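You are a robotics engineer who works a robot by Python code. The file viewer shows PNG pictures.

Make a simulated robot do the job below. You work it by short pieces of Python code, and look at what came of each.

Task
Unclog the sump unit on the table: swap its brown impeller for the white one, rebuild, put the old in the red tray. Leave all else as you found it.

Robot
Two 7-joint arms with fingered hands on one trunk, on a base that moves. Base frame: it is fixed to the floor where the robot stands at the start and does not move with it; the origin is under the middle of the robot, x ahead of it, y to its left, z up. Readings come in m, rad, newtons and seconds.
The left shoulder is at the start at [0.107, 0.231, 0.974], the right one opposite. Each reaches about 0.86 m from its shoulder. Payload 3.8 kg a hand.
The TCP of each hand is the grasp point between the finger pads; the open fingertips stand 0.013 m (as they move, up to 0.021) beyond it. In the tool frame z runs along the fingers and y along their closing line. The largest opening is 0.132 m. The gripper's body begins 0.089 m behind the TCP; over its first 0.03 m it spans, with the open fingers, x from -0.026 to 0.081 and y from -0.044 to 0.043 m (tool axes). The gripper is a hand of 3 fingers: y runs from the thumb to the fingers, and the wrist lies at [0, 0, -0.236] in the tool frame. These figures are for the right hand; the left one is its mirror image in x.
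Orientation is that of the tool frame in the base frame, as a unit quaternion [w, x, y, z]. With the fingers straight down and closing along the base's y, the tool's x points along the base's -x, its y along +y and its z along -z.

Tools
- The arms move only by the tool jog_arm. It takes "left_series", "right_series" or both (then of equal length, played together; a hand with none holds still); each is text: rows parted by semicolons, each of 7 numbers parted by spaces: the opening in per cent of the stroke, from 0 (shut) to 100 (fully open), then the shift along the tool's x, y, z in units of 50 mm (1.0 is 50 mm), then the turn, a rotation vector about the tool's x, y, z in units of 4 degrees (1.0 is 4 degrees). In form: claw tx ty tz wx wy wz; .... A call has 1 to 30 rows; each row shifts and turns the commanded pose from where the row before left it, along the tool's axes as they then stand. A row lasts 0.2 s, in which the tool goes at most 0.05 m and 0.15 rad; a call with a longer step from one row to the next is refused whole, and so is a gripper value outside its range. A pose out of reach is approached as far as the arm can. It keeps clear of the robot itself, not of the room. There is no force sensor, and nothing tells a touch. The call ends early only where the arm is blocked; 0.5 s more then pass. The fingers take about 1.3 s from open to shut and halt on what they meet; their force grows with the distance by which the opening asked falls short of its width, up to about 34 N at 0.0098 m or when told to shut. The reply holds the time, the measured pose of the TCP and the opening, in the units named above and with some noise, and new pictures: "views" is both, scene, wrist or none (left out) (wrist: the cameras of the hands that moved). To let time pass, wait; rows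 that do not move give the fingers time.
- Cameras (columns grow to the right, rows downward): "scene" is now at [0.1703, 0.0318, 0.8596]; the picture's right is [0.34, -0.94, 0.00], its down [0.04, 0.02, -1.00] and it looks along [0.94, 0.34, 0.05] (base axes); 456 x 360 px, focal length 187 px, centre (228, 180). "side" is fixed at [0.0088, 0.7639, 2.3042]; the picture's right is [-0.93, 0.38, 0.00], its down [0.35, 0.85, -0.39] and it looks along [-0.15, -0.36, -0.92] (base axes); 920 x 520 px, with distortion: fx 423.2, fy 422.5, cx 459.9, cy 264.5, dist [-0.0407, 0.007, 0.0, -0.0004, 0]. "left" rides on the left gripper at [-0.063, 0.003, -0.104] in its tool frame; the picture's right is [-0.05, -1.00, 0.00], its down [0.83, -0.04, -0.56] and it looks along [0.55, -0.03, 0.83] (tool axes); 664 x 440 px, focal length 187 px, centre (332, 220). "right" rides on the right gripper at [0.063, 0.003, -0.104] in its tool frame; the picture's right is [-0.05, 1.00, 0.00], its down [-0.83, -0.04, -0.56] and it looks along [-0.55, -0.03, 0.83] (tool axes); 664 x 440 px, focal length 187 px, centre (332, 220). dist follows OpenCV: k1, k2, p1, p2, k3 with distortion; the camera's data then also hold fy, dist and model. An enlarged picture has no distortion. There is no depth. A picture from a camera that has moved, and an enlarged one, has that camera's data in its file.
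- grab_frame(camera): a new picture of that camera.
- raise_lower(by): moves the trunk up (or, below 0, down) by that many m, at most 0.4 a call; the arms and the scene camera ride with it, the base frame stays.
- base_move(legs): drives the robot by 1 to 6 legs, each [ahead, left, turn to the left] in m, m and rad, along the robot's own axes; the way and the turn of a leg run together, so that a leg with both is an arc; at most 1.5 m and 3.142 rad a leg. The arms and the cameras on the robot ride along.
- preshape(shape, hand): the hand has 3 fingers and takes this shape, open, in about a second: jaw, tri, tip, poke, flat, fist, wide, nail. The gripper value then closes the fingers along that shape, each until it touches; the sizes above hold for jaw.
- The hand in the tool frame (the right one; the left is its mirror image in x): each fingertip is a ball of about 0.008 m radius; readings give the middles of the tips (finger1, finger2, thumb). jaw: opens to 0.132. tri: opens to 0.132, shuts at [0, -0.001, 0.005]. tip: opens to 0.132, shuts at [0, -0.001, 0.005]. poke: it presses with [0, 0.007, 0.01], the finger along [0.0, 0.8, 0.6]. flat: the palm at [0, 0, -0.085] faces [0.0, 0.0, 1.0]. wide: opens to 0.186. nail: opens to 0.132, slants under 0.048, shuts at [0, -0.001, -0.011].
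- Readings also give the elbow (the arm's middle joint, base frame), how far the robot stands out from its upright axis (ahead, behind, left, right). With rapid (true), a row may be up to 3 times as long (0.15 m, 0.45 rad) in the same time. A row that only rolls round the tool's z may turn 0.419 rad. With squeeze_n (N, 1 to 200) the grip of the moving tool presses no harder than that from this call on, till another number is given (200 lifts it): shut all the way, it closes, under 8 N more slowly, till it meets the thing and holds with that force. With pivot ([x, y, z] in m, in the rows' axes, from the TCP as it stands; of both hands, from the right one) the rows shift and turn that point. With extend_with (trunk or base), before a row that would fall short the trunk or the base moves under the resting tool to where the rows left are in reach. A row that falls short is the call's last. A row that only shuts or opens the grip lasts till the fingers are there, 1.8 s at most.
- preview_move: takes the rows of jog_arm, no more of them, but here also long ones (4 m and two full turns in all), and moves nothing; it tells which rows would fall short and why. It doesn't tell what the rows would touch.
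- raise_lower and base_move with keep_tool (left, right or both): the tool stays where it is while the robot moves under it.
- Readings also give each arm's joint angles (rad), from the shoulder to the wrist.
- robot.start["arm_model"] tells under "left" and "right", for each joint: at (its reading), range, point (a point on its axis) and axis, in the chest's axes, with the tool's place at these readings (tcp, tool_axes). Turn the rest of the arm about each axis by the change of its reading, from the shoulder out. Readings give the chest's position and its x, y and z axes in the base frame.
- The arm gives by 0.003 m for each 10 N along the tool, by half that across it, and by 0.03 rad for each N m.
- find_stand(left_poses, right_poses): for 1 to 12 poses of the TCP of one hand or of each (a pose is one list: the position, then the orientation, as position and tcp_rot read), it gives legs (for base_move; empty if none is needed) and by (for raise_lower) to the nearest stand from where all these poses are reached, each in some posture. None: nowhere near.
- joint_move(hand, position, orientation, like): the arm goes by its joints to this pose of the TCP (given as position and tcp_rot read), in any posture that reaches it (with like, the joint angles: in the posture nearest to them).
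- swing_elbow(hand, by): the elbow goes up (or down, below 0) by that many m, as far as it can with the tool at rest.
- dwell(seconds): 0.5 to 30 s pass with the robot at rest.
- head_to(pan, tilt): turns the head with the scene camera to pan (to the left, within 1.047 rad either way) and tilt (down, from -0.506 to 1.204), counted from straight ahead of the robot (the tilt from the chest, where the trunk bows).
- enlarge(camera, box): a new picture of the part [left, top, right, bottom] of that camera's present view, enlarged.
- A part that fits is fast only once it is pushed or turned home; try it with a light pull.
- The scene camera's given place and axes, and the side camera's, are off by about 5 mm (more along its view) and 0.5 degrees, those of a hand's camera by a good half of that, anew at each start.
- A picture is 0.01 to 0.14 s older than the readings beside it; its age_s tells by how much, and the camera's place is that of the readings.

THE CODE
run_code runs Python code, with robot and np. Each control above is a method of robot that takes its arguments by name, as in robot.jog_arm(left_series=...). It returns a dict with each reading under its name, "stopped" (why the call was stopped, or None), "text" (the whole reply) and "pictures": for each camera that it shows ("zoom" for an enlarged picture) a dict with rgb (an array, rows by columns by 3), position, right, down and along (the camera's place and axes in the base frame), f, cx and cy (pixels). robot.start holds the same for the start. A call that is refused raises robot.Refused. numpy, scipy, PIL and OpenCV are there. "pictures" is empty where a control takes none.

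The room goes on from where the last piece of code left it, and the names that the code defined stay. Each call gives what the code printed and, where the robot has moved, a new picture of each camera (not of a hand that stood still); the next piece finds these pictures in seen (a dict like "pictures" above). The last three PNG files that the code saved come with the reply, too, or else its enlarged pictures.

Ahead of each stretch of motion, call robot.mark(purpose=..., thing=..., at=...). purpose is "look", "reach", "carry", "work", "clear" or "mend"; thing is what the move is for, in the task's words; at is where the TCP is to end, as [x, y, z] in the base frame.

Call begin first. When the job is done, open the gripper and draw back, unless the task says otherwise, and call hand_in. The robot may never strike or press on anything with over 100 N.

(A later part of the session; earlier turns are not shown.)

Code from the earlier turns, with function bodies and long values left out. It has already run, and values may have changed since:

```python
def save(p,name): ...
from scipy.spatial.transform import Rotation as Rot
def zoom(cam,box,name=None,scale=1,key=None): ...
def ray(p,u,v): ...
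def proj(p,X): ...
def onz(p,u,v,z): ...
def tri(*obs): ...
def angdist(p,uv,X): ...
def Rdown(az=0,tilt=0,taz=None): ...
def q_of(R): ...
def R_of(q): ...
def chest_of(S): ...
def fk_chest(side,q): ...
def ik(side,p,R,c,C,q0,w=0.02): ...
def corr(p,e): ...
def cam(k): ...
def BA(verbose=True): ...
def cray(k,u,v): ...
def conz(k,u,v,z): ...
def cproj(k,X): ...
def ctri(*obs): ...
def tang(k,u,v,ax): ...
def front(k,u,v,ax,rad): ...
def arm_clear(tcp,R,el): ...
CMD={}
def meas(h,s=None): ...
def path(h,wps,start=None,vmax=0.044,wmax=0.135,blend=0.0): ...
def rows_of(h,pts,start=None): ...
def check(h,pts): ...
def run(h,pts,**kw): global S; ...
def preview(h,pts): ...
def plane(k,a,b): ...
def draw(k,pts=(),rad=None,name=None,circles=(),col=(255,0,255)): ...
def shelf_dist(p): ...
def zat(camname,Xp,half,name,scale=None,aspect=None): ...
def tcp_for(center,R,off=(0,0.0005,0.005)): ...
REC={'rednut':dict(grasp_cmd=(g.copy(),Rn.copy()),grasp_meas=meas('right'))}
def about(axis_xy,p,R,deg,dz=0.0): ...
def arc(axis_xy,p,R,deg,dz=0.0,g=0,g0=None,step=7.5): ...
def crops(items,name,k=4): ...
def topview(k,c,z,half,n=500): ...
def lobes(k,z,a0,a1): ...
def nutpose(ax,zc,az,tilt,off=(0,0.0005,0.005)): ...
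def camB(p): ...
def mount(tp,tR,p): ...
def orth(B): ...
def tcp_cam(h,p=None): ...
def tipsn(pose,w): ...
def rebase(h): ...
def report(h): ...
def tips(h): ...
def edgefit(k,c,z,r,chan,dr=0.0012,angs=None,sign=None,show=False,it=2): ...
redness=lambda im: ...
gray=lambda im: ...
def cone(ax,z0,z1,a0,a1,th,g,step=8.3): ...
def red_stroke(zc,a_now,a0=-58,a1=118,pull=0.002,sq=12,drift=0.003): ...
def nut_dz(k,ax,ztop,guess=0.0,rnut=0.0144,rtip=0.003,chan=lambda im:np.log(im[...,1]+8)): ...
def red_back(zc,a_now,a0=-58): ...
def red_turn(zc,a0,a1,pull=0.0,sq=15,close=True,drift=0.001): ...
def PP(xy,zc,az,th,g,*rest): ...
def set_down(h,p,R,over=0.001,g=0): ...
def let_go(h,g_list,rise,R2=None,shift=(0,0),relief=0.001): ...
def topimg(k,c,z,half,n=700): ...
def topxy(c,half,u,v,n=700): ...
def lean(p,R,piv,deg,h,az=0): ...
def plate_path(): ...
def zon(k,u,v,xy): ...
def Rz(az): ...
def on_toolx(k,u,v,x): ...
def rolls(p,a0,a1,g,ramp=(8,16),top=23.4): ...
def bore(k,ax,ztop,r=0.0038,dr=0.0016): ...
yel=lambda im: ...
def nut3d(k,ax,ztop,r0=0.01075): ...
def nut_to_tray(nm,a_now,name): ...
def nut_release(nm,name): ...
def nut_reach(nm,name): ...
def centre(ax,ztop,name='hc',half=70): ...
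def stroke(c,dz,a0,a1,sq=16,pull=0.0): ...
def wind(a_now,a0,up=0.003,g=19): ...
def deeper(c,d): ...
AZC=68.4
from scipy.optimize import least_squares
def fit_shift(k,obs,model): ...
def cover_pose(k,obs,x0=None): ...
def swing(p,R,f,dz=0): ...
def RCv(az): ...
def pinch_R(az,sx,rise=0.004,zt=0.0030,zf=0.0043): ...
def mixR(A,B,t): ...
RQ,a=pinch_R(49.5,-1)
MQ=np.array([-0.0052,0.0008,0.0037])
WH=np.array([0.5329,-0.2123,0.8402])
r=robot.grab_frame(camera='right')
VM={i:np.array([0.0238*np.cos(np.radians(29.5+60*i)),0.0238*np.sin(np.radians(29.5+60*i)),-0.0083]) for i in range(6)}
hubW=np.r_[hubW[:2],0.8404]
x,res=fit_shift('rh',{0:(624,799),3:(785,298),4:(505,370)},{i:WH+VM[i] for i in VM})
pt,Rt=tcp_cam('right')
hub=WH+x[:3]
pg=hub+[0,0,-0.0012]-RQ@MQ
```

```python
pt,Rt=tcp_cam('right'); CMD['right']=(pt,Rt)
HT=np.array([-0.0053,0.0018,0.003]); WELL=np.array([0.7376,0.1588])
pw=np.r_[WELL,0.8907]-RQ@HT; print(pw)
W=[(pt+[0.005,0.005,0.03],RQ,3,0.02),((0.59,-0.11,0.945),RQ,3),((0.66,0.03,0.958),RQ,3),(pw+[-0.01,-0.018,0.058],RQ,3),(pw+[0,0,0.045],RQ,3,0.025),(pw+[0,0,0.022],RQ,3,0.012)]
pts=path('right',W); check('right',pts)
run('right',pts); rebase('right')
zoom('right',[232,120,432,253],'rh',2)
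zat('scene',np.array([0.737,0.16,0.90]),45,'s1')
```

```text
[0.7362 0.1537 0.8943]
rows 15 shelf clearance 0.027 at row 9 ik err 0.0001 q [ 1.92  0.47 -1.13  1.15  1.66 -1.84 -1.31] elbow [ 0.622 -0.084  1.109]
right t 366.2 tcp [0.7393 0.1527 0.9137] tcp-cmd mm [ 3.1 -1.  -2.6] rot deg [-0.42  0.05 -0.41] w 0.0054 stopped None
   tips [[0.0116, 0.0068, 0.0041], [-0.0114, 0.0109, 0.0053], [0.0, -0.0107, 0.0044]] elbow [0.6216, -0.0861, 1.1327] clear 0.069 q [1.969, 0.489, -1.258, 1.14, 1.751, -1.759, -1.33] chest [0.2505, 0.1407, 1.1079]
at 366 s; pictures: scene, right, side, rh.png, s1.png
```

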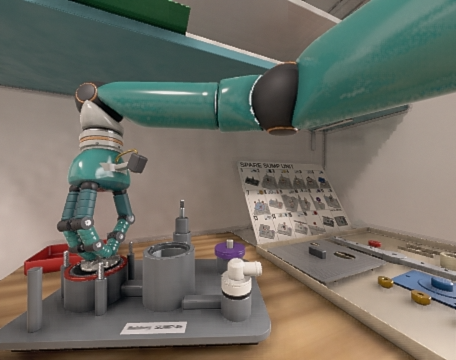

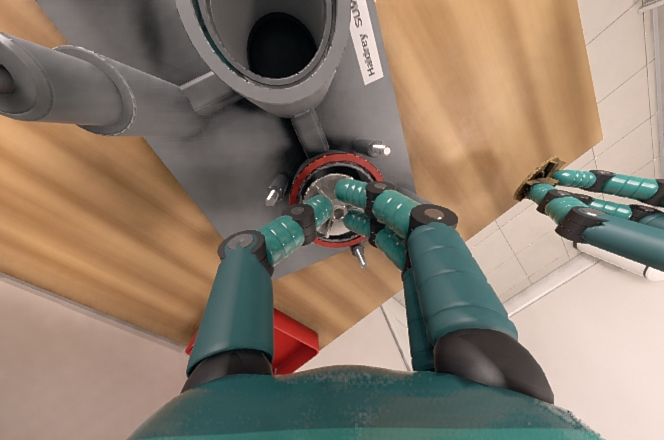

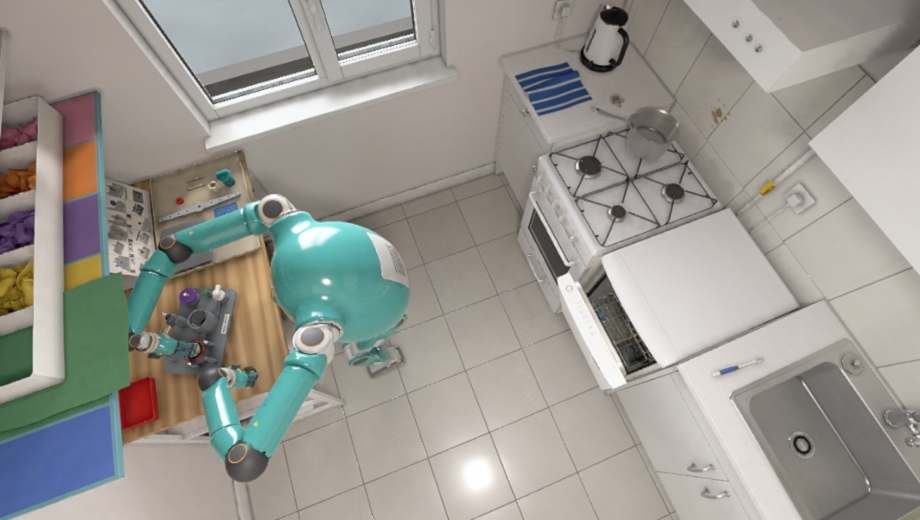

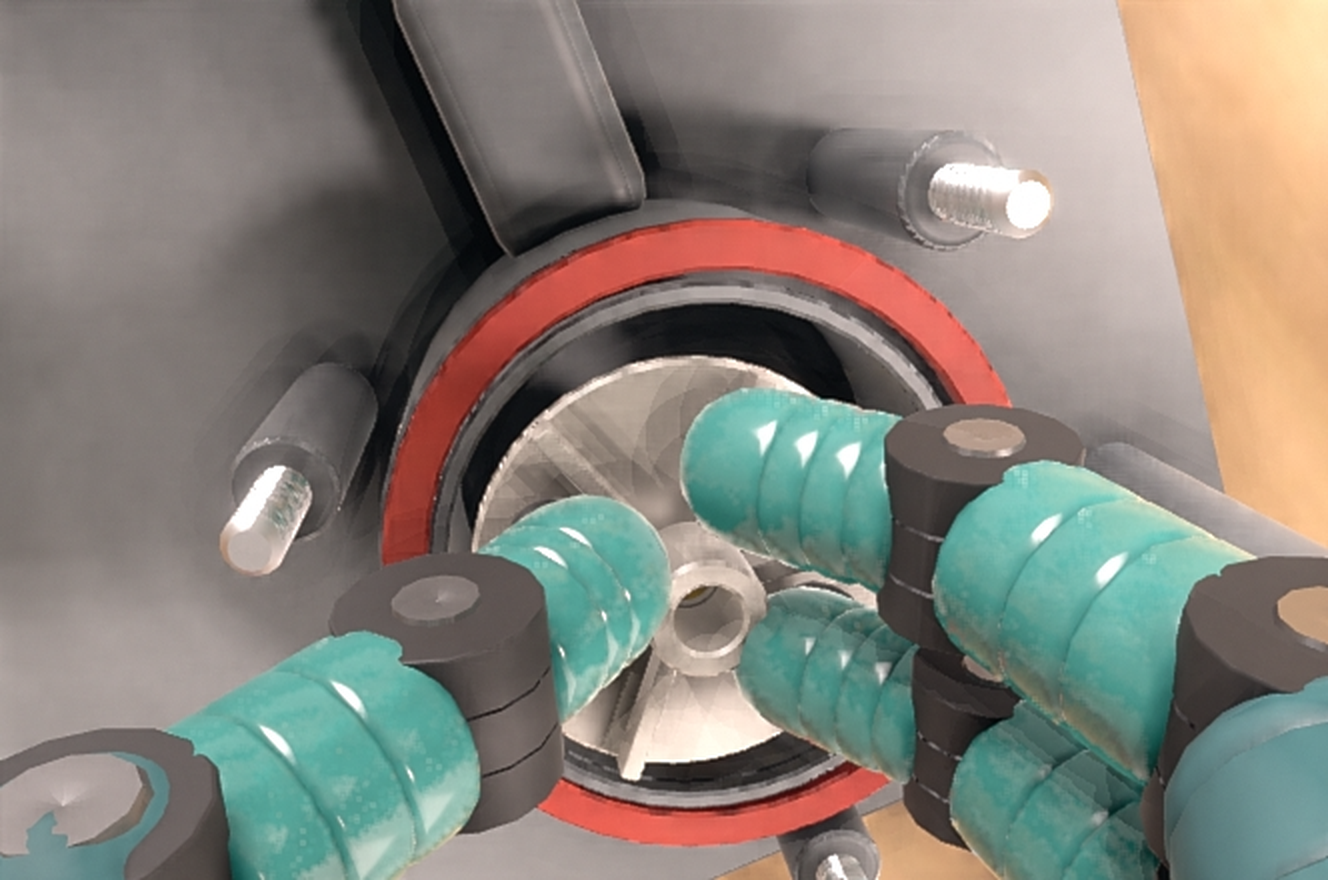

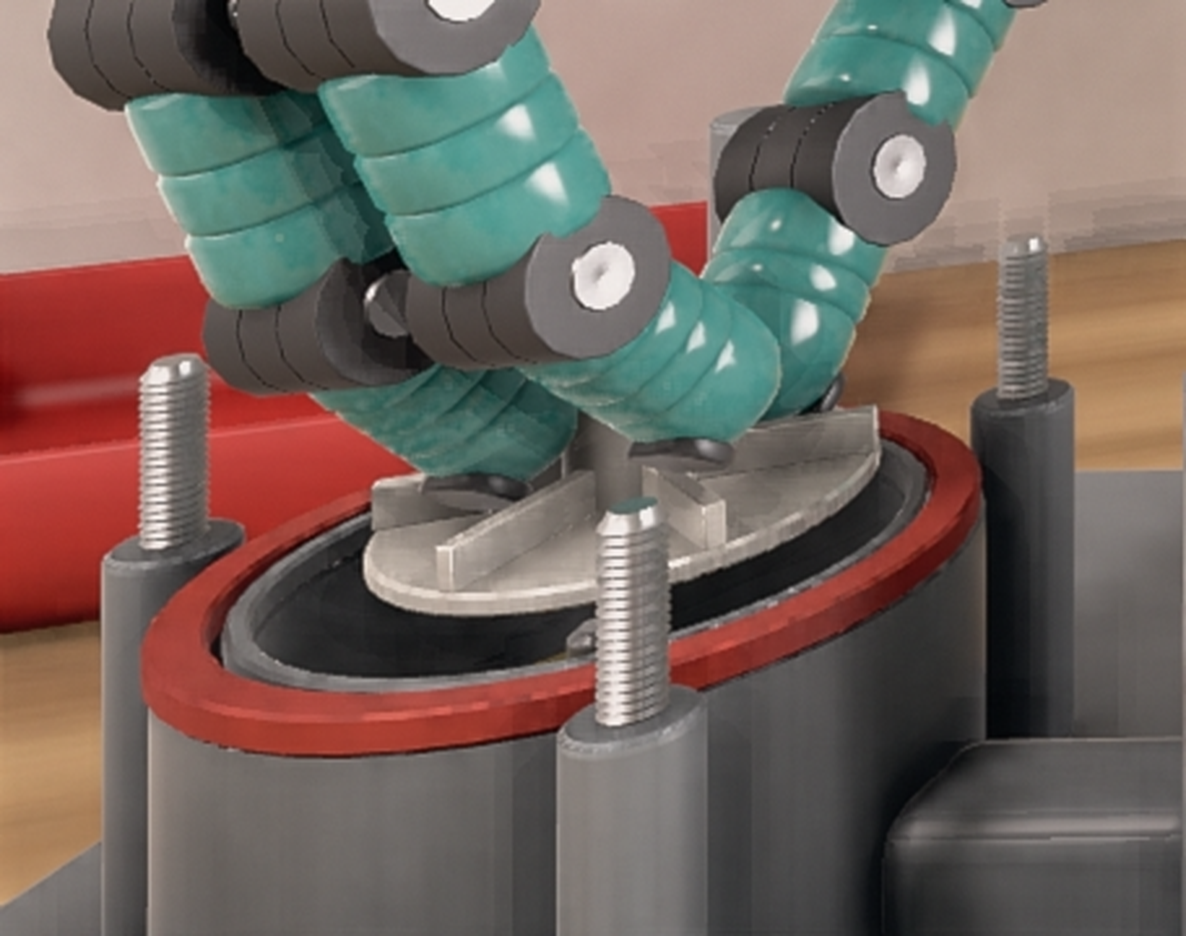

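```python
zoom('right',[222,120,462,279],'rh2',2)
def ring_res(k,uvs,c,r):
    P=np.array([conz(k,*uv,c[2]) for uv in uvs]); return np.linalg.norm(P[:,:2]-c[:2],axis=1)-r
# world model (scene/side frame)
WM={'F':np.array([0.6912,0.1486,0.9121]),'L':np.array([0.7556,0.2026,0.912]),'B':np.array([0.7641,0.119,0.9118])}; SH=np.array([0.7379,0.1598])
xs,res=fit_shift('s1',{'F':(634,506),'L':(175,363),'B':(1024,245)},WM); print('scene',xs,res)
xh,res=fit_shift('rh',{'F':(1028,205),'B':(248,550)},WM); print('hand 2 studs',xh,res)
g=edgefit('rh',WELL,0.8925+xh[2],0.0378,lambda im:im[...,0]-im[...,1],dr=0.003,it=3,angs=np.r_[np.arange(165,310,4),np.arange(20,75,3)]); print('gasket',g)
lip=edgefit('rh',g[0],0.8915+xh[2],0.0298,lambda im:im[...,1],dr=0.0012,it=3,angs=np.r_[np.arange(175,290,4),np.arange(30,65,3)]); print('lip',lip)
sd=[(363,570),(400,606),(470,615),(560,607),(700,573),(800,530),(860,487),(880,455)]
hd=[(473,540),(500,463),(560,400),(640,362),(700,356),(770,370),(690,763),(740,755),(590,749),(780,738)]
sh=np.array([*xs[:2],xs[2]]); hh=np.r_[xh[:3]]
def f(c): return np.r_[ring_res('s1',sd,c+sh-[0,0,0.001],0.025),ring_res('rh',hd,c+hh+[0,0,0.001],0.025)]
r=least_squares(f,np.r_[SH,0.895],x_scale=1e-3); print('disc centre',r.x,np.round(r.fun*1e3,2),'offset mm',(r.x[:2]-SH)*1e3)
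hubtop=conz('rh',707,618,r.x[2]+0.0155+hh[2])-hh; print('hub top',hubtop,(hubtop[:2]-SH)*1e3)
pt,Rt=CMD['right']; print('hub by tool',pt+Rt@HT-hh)
```

```text
scene [ 0.0013  0.0004 -0.0005  0.0032] [-0.1  2.3  1.   1.1 -1.1 -4.3]
hand 2 studs [ 0.0012  0.     -0.0002  0.0024] [ 0. -0.  0. -0.]
gasket (array([0.7384, 0.16  ]), np.float64(0.037939105168408524), 4.9491113819188914e-05)
lip (array([0.7389, 0.16  ]), np.float64(0.030119946751162866), 0.0001445328345113725)
disc centre [0.7392 0.1574 0.8956] [-1.38 -0.19  0.54  0.46 -0.24 -1.07 -1.12 -0.25 -0.23 -0.11 -0.35 -0.46 -0.68 -0.94 -1.08 -1.04 -0.51 -1.22] offset mm [ 1.2531 -2.4257]
hub top [0.7392 0.1565 0.9111] [ 1.2986 -3.3213]
hub by tool [0.7395 0.1577 0.9103]
at 366 s; pictures: rh2.png
```

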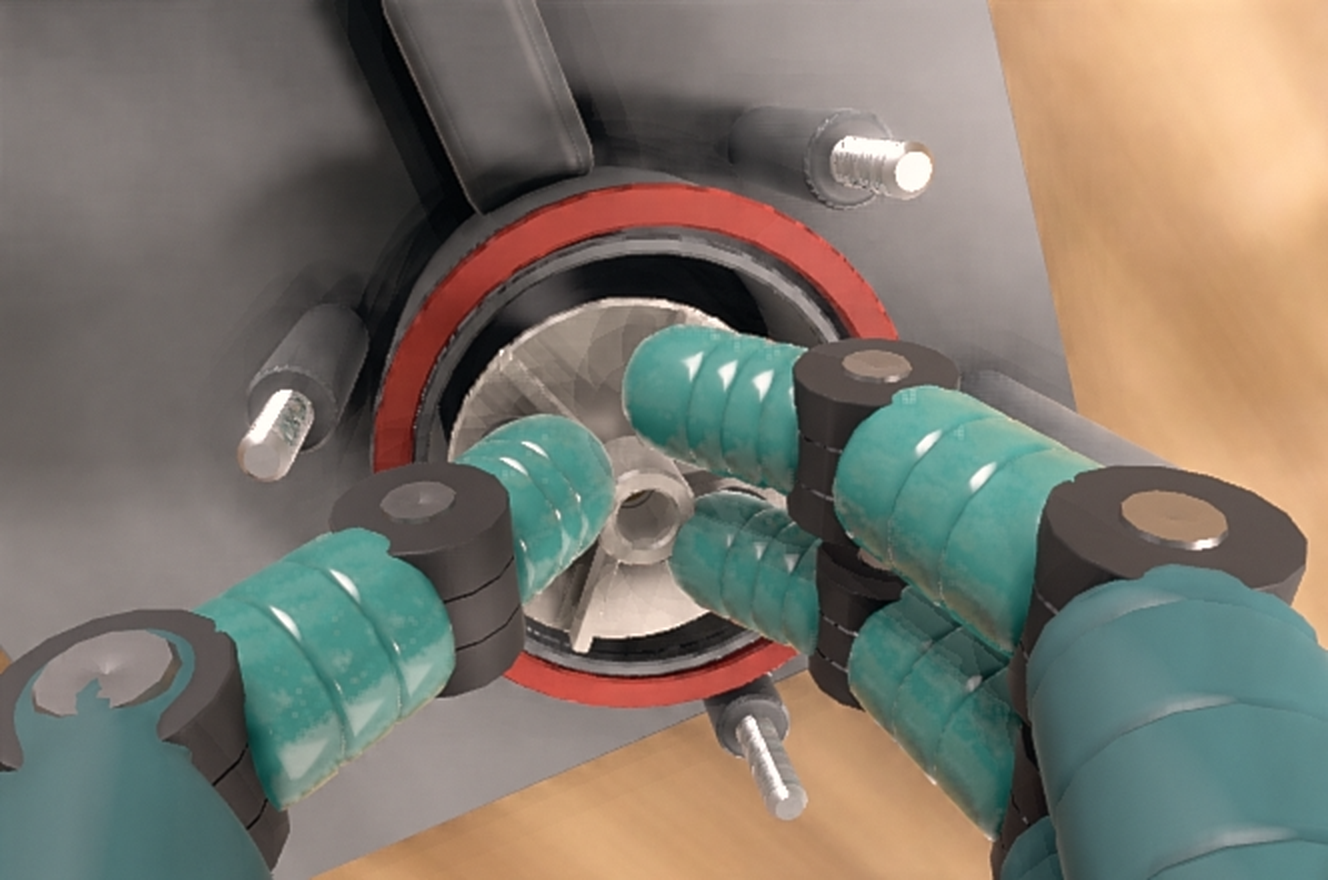

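```python
p,R=CMD['right']; p=p+[-0.0013,0.0028,0]
run('right',[(p+[0,0,-0.002],RQ,3),(p+[0,0,-0.006],RQ,3),(p+[0,0,-0.010],RQ,3)])
zoom('right',[222,120,462,279],'rh2',2)
zoom('right',[252,140,412,246],'rh',2)
zat('scene',np.array([0.737,0.16,0.90]),45,'s1')
```

```text
right t 367.1 tcp [0.7362 0.1556 0.905 ] tcp-cmd mm [-1.8  0.2  1.3] rot deg [-0.01 -0.2   0.03] w 0.0054 stopped None
   tips [[0.0116, 0.0068, 0.0041], [-0.0114, 0.0109, 0.0053], [0.0, -0.0107, 0.0044]] elbow [0.6198, -0.0878, 1.1222] clear 0.077 q [1.953, 0.487, -1.26, 1.152, 1.737, -1.74, -1.333] chest [0.2505, 0.1406, 1.1079]
at 367 s; pictures: scene, right, side, rh2.png, rh.png, s1.png
```

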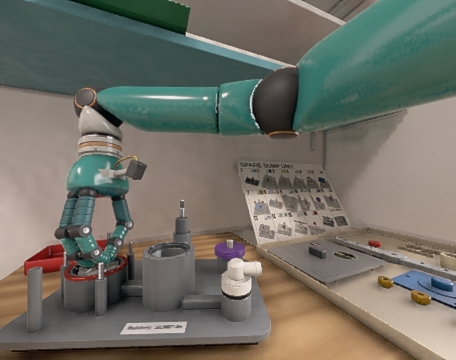

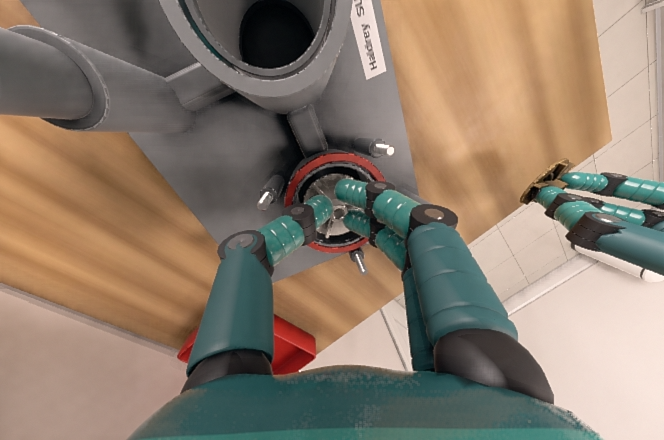

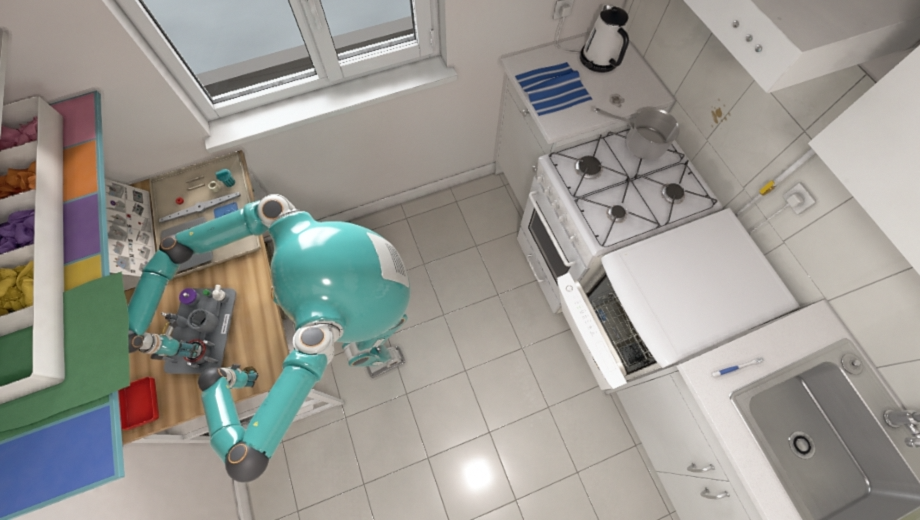

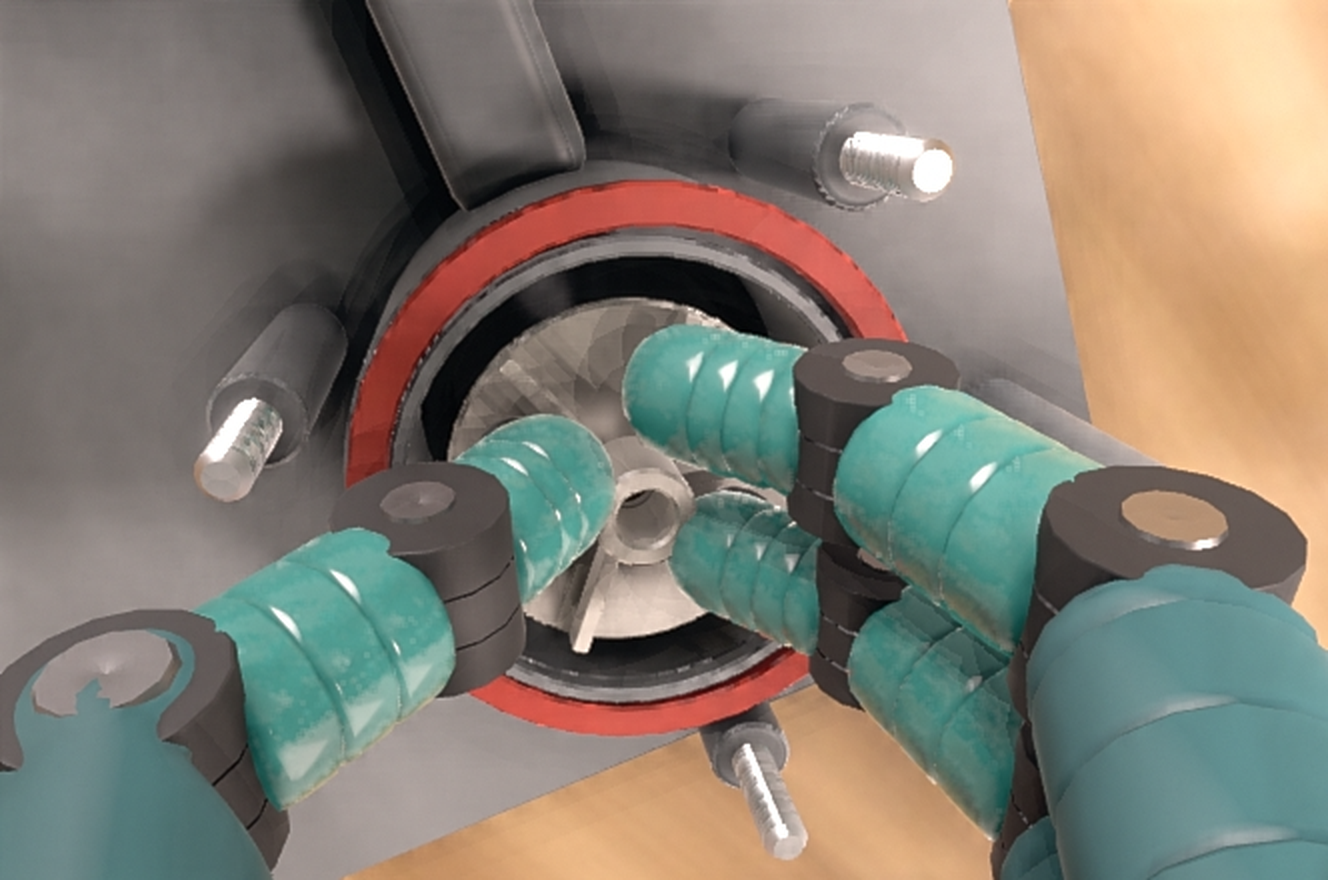

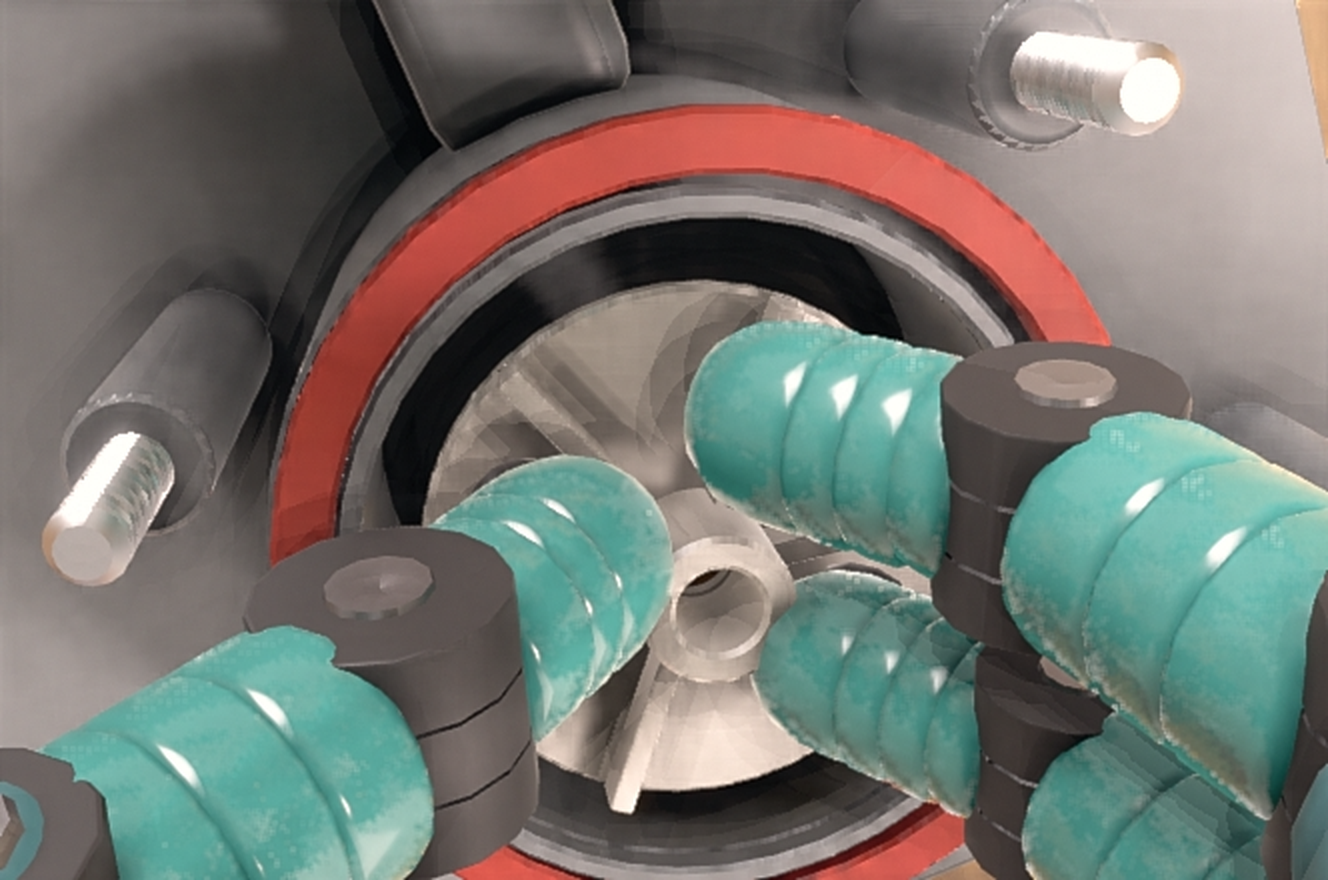

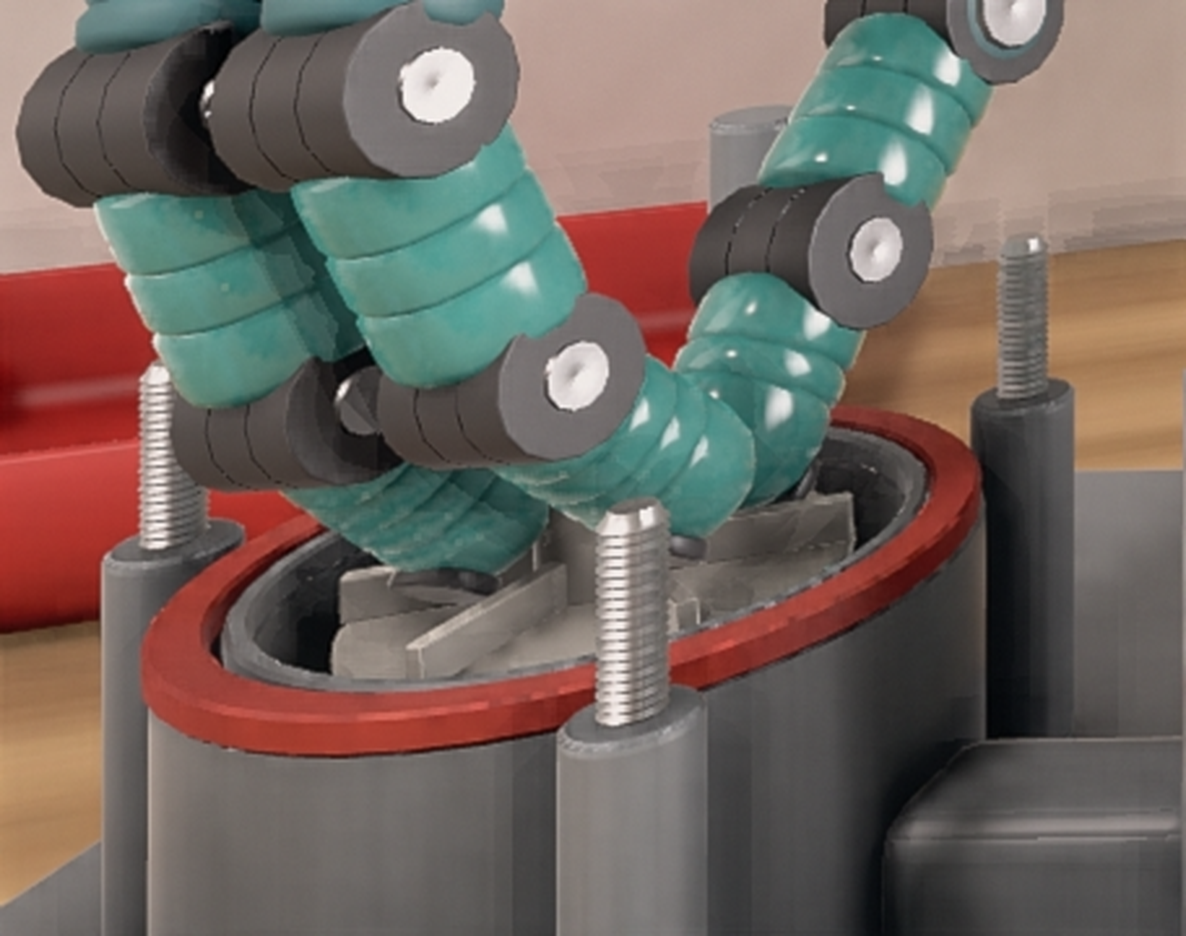

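```python
xh,res=fit_shift('rh2',{'F':(932,171),'B':(222,477),'L':(787,843)},WM); print('hand',xh,res); hh=xh[:3]
lip=edgefit('rh',SH+hh[:2],0.8915+xh[2],0.030,lambda im:im[...,1],dr=0.0012,it=3,angs=np.r_[np.arange(175,290,4),np.arange(30,65,3)]); print('lip',lip, lip[0]-hh[:2])
pt,Rt=tcp_cam('right')
zc=(pt+Rt@HT)[2]-0.0155+0.001
for z in (zc-0.001,zc,zc+0.001):
    d=edgefit('rh',SH+hh[:2],z,0.0244,lambda im:im[...,0],dr=0.0025,it=3,angs=np.r_[np.arange(215,305,4),np.arange(18,70,3)]); print('z',z,'disc',d,'offset',(d[0]-lip[0])*1e3)
hubtop=conz('rh',721,610,(pt+Rt@HT)[2]); print('hub top',hubtop,(hubtop[:2]-lip[0])*1e3)
L_=zon('s1',332,655,SH+sh[:2]); R_=zon('s1',856,535,SH+sh[:2]); print('scene lateral',(L_+R_)[:2]/2-(SH+sh[:2]), 'lip',(zon('s1',219,650,SH+sh[:2])+zon('s1',930,470,SH+sh[:2]))[:2]/2-(SH+sh[:2]))
```

```text
hand [-0.0011  0.0008 -0.      0.0017] [-0.3 -0.3  0.4 -0.1 -0.1  0.6]
lip (array([0.7372, 0.1607]), np.float64(0.030078227587512715), 3.5697098214236556e-05) [0.7383 0.1598]
z 0.8859016198613721 disc (array([0.7379, 0.1604]), np.float64(0.02442029482519202), 5.254824245541981e-05) offset [ 0.7519 -0.2788]
z 0.8869016198613721 disc (array([0.7378, 0.16  ]), np.float64(0.024234669497350075), 5.081323681396105e-05) offset [ 0.6005 -0.6471]
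z 0.8879016198613721 disc (array([0.7376, 0.1597]), np.float64(0.024051823763084075), 4.560457656278133e-05) offset [ 0.4394 -1.0074]
hub top [0.7373 0.1601 0.9014] [ 0.1181 -0.6316]
scene lateral [-0.0016 -0.0009] lip [-0.0031 -0.0004]
at 367 s; pictures: none, as the robot has not moved
```

```python
p,R=CMD['right']; p=p+[-0.0006,0.0005,0]
run('right',[(p+[0,0,-d],RQ,3) for d in (0.002,0.0045,0.007,0.009,0.0105)])
zoom('right',[252,140,412,246],'rh',2)
zat('scene',np.array([0.737,0.16,0.90]),45,'s1')
```

```text
right t 368.4 tcp [0.737  0.1536 0.8947] tcp-cmd mm [-0.4 -2.4  1.5] rot deg [ 0.04 -0.22  0.03] w 0.0055 stopped None
   tips [[0.0116, 0.0068, 0.0041], [-0.0114, 0.0109, 0.0053], [0.0, -0.0107, 0.0044]] elbow [0.6224, -0.0868, 1.1185] clear 0.087 q [1.936, 0.485, -1.264, 1.159, 1.724, -1.726, -1.332] chest [0.2503, 0.1406, 1.1079]
at 368 s; pictures: scene, right, side, rh.png, s1.png
```

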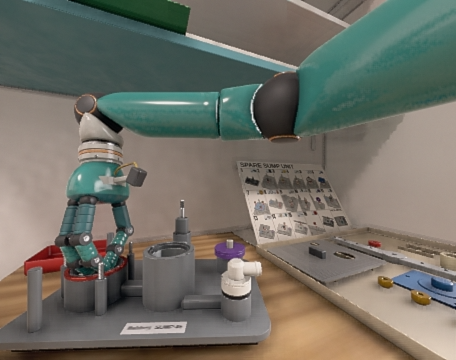

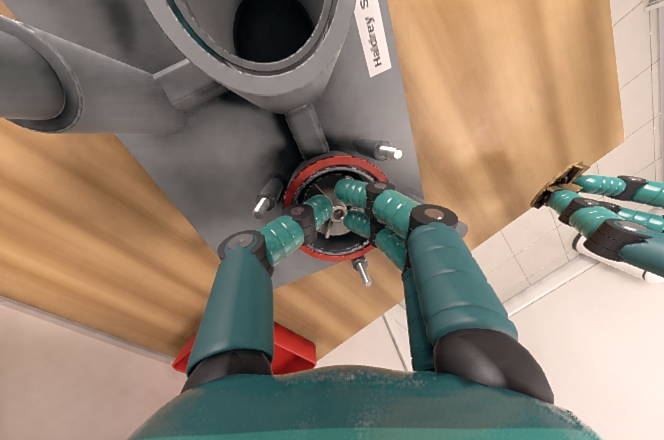

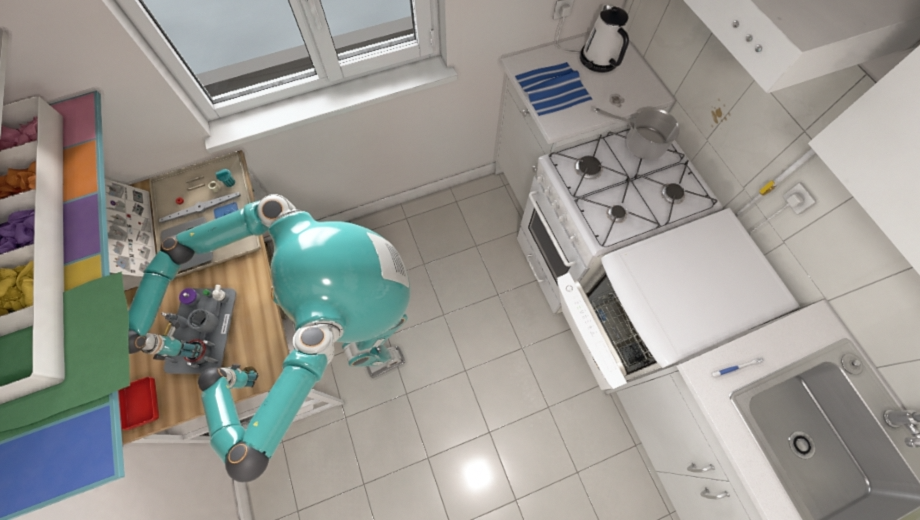

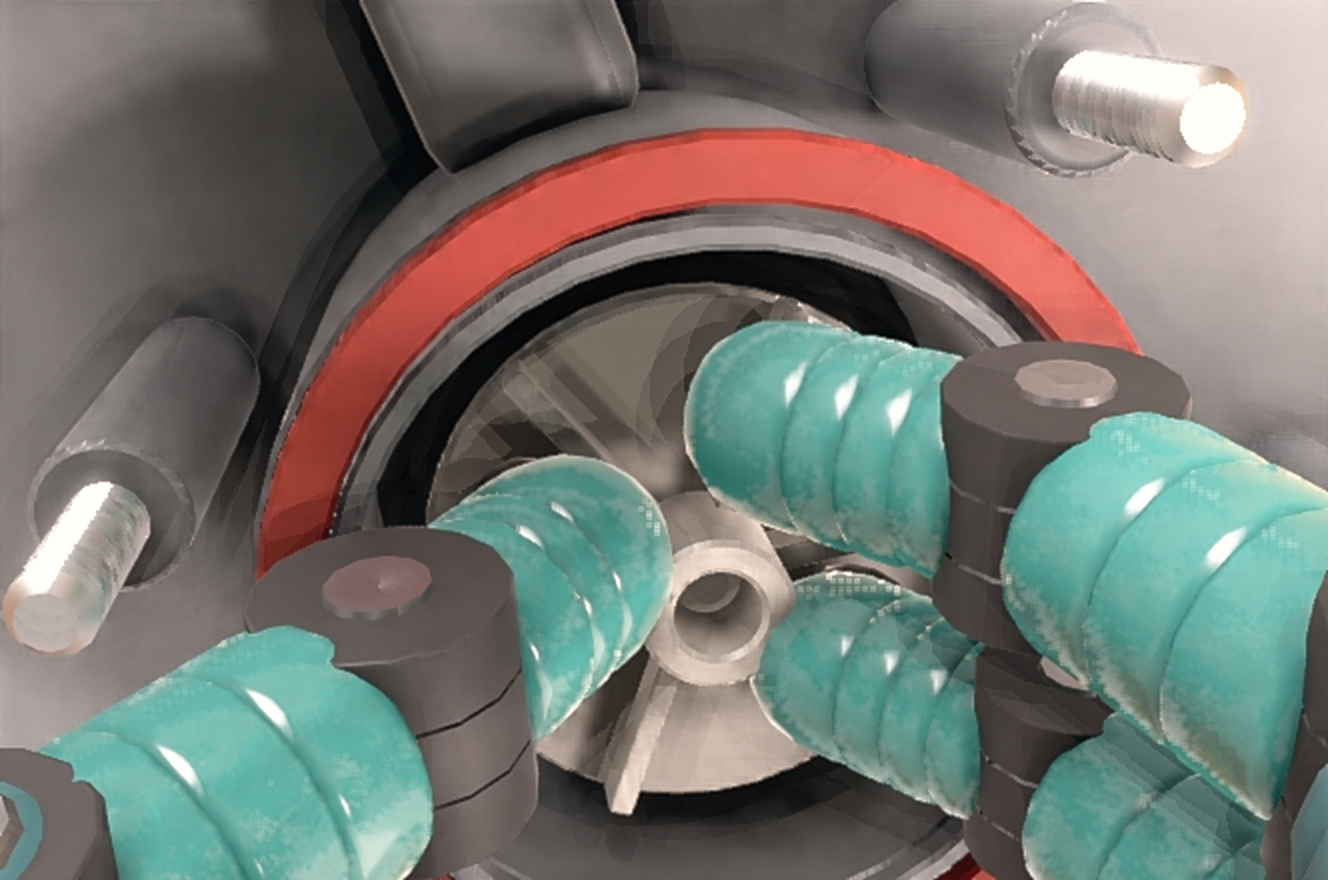

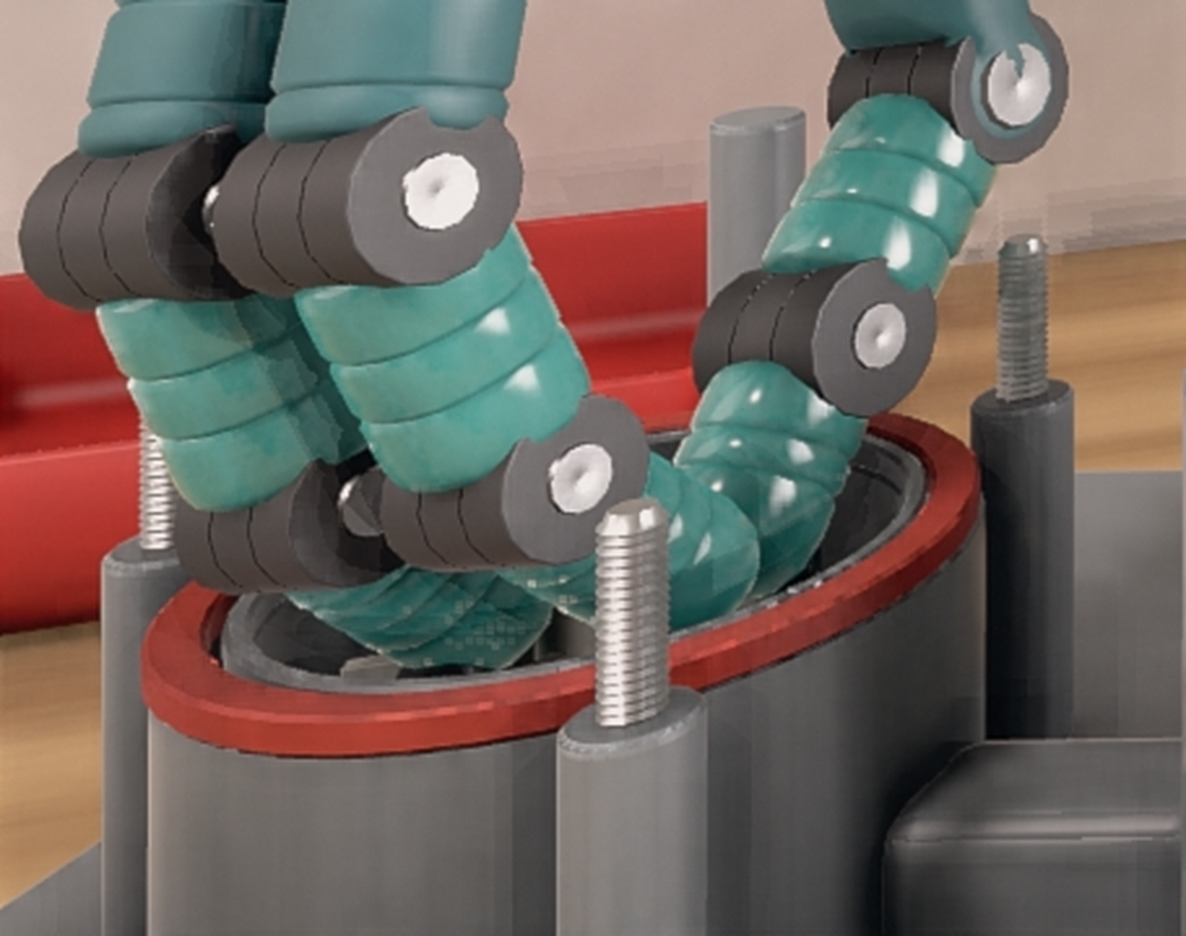

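```python
p,R=CMD['right']
robot.mark(purpose="clear",thing="white impeller",at=[0.736,0.155,0.94])
run('right',[(p+[0,0,0.0005],RQ,8.5),(p+[0,0,0.0005],RQ,8.5),(p+[0,0,0.006],RQ,8.5),(p+[0,0,0.02],RQ,12),(p+[-0.002,-0.002,0.045],RQ,20)])
rebase('right')
zoom('right',[232,110,432,243],'rh',2)
zat('scene',np.array([0.74,0.158,0.885]),45,'s1')
```

```text
right t 370.3 tcp [0.7354 0.1518 0.9393] tcp-cmd mm [ 0.  -2.2  1.1] rot deg [ 0.08 -0.3   0.08] w 0.0255 stopped None
   tips [[0.0121, 0.0207, 0.0044], [-0.0116, 0.0216, 0.0044], [0.0004, -0.0212, 0.0039]] elbow [0.6205, -0.0881, 1.1451] clear 0.043 q [2.028, 0.515, -1.26, 1.159, 1.798, -1.777, -1.321] chest [0.251, 0.1393, 1.1038]
at 370 s; pictures: scene, right, side, rh.png, s1.png
```

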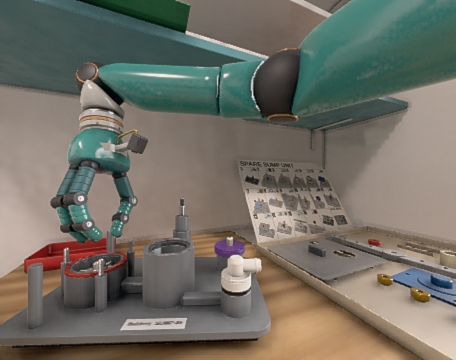

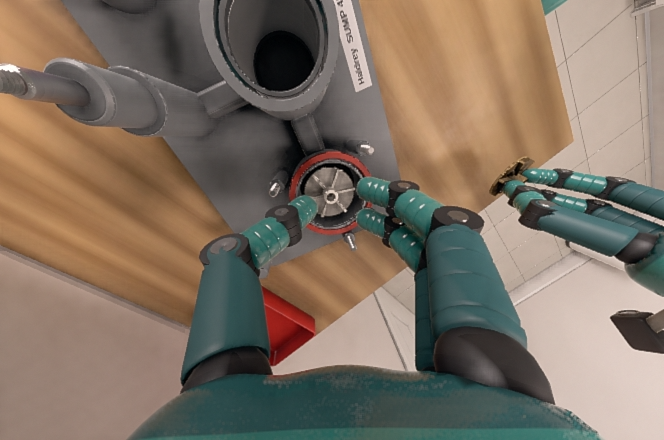

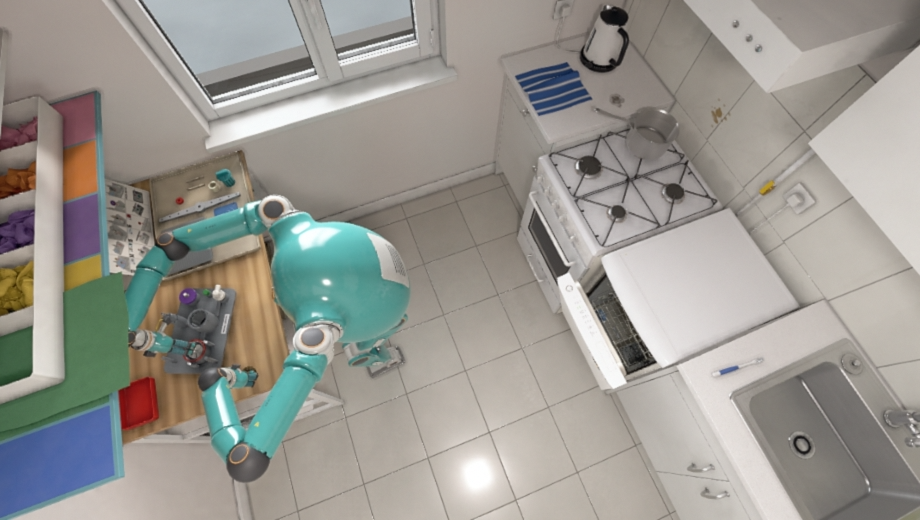

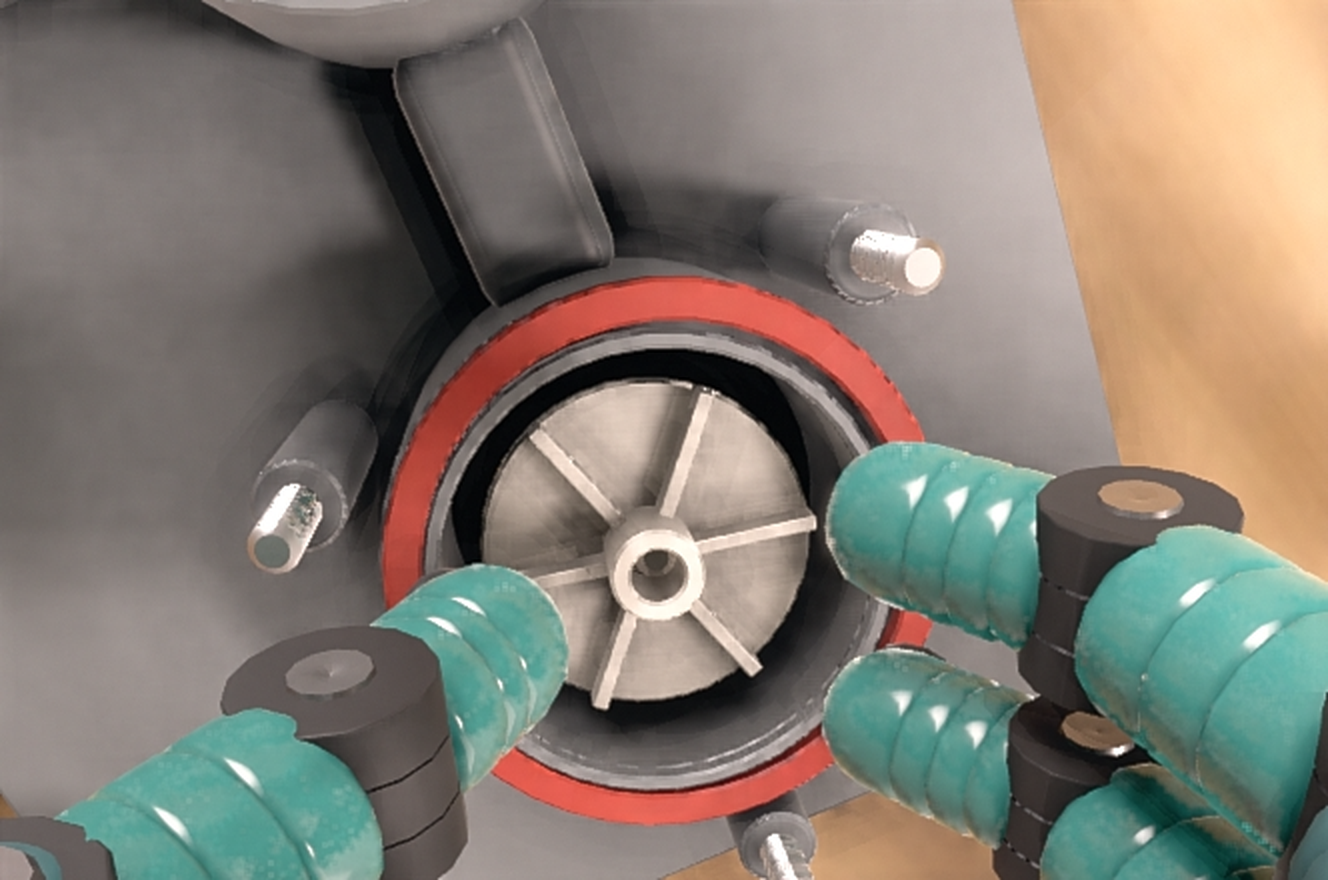

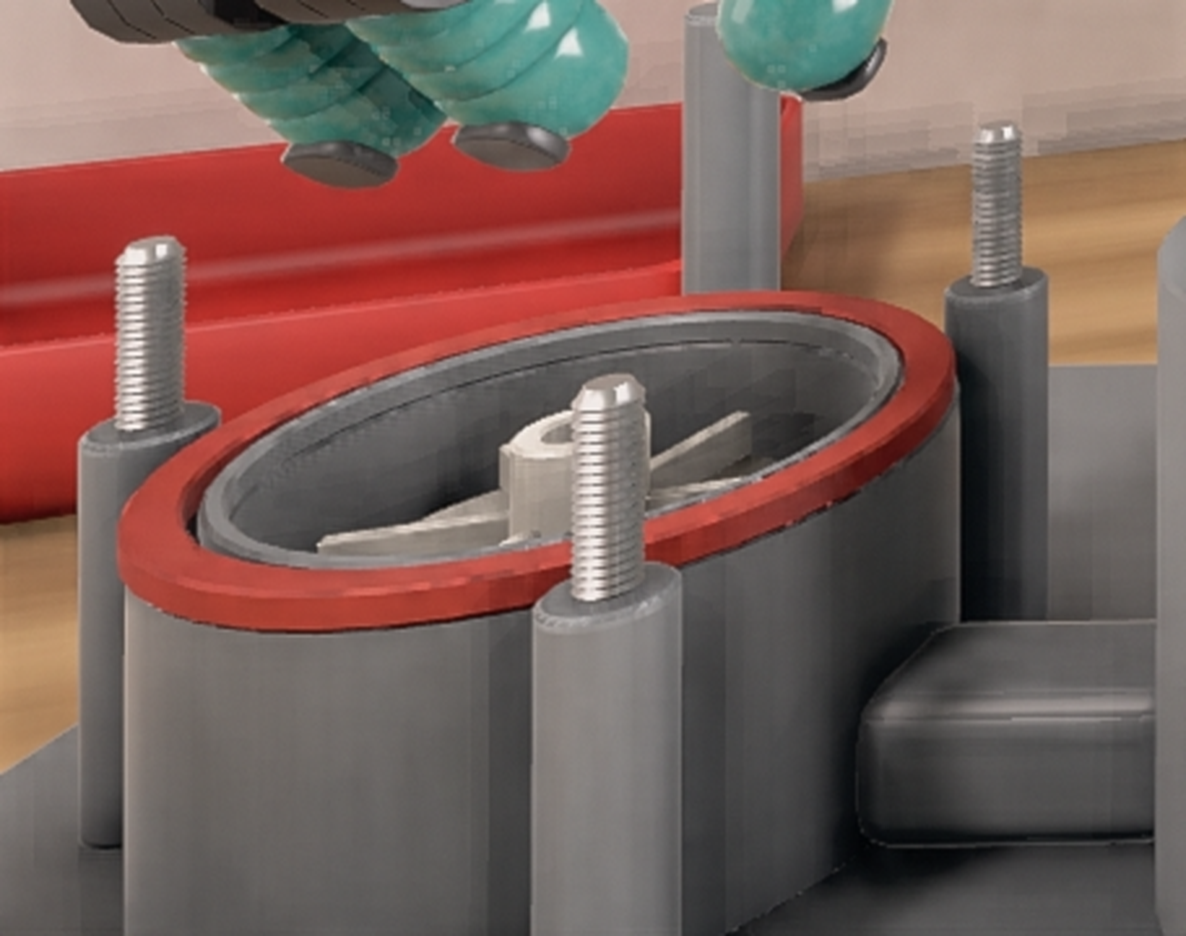

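```python
t,Q,res=cover_pose('cv_tray',{'B':(310,353),'F':(855,313),'L':(613,752),'boss':(600,557)},np.r_[0.553,-0.377,0.8285,0,0,np.radians(-68.4)])
print(t,np.degrees(Rot.from_matrix(Q).as_rotvec()),res)
azc=AZC+np.degrees(Rot.from_matrix(Q).as_rotvec()[2]); print(azc)
robot.mark(purpose="reach",thing="blue pump cover",at=[round(t[0],3),round(t[1],3),0.845])
W=[((0.66,0.03,0.96),mixR(RQ,RCv(azc),0.25),25),((0.585,-0.18,0.94),mixR(RQ,RCv(azc),0.65),25),((t[0]+0.003,t[1]+0.015,0.89),RCv(azc),25),((t[0],t[1],0.858),RCv(azc),25,0.02)]
pts=path('right',W); pts=[(p_,R_,25) for p_,R_,g_ in pts]; check('right',pts)
run('right',pts); rebase('right')
zoom('right',[222,110,462,269],'cv',2)
```

```text
[ 0.5538 -0.3761  0.8299] [ -0.9279  -0.3564 -67.813 ] [-0.3  0.1  0.1  0.3  0.1 -0.   0.1 -0.4]
0.5870446477783986
rows 17 shelf clearance 0.029 at row 2 ik err 0.0000 q [ 1.43  2.15 -1.45  1.99  1.9  -1.09 -1.46] elbow [ 0.285 -0.399  1.223]
right t 374.2 tcp [ 0.5527 -0.377   0.8581] tcp-cmd mm [-1.1 -1.   0.1] rot deg [ 0.05  0.18 -0.01] w 0.0325 stopped None
   tips [[0.0123, 0.0244, 0.0044], [-0.0125, 0.0235, 0.0047], [-0.0003, -0.0262, 0.0041]] elbow [0.2859, -0.3997, 1.2223] clear 0.200 q [1.419, 2.142, -1.452, 1.976, 1.902, -1.086, -1.475] chest [0.2525, 0.1411, 1.104]
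at 374 s; pictures: scene, right, side, cv.png
```

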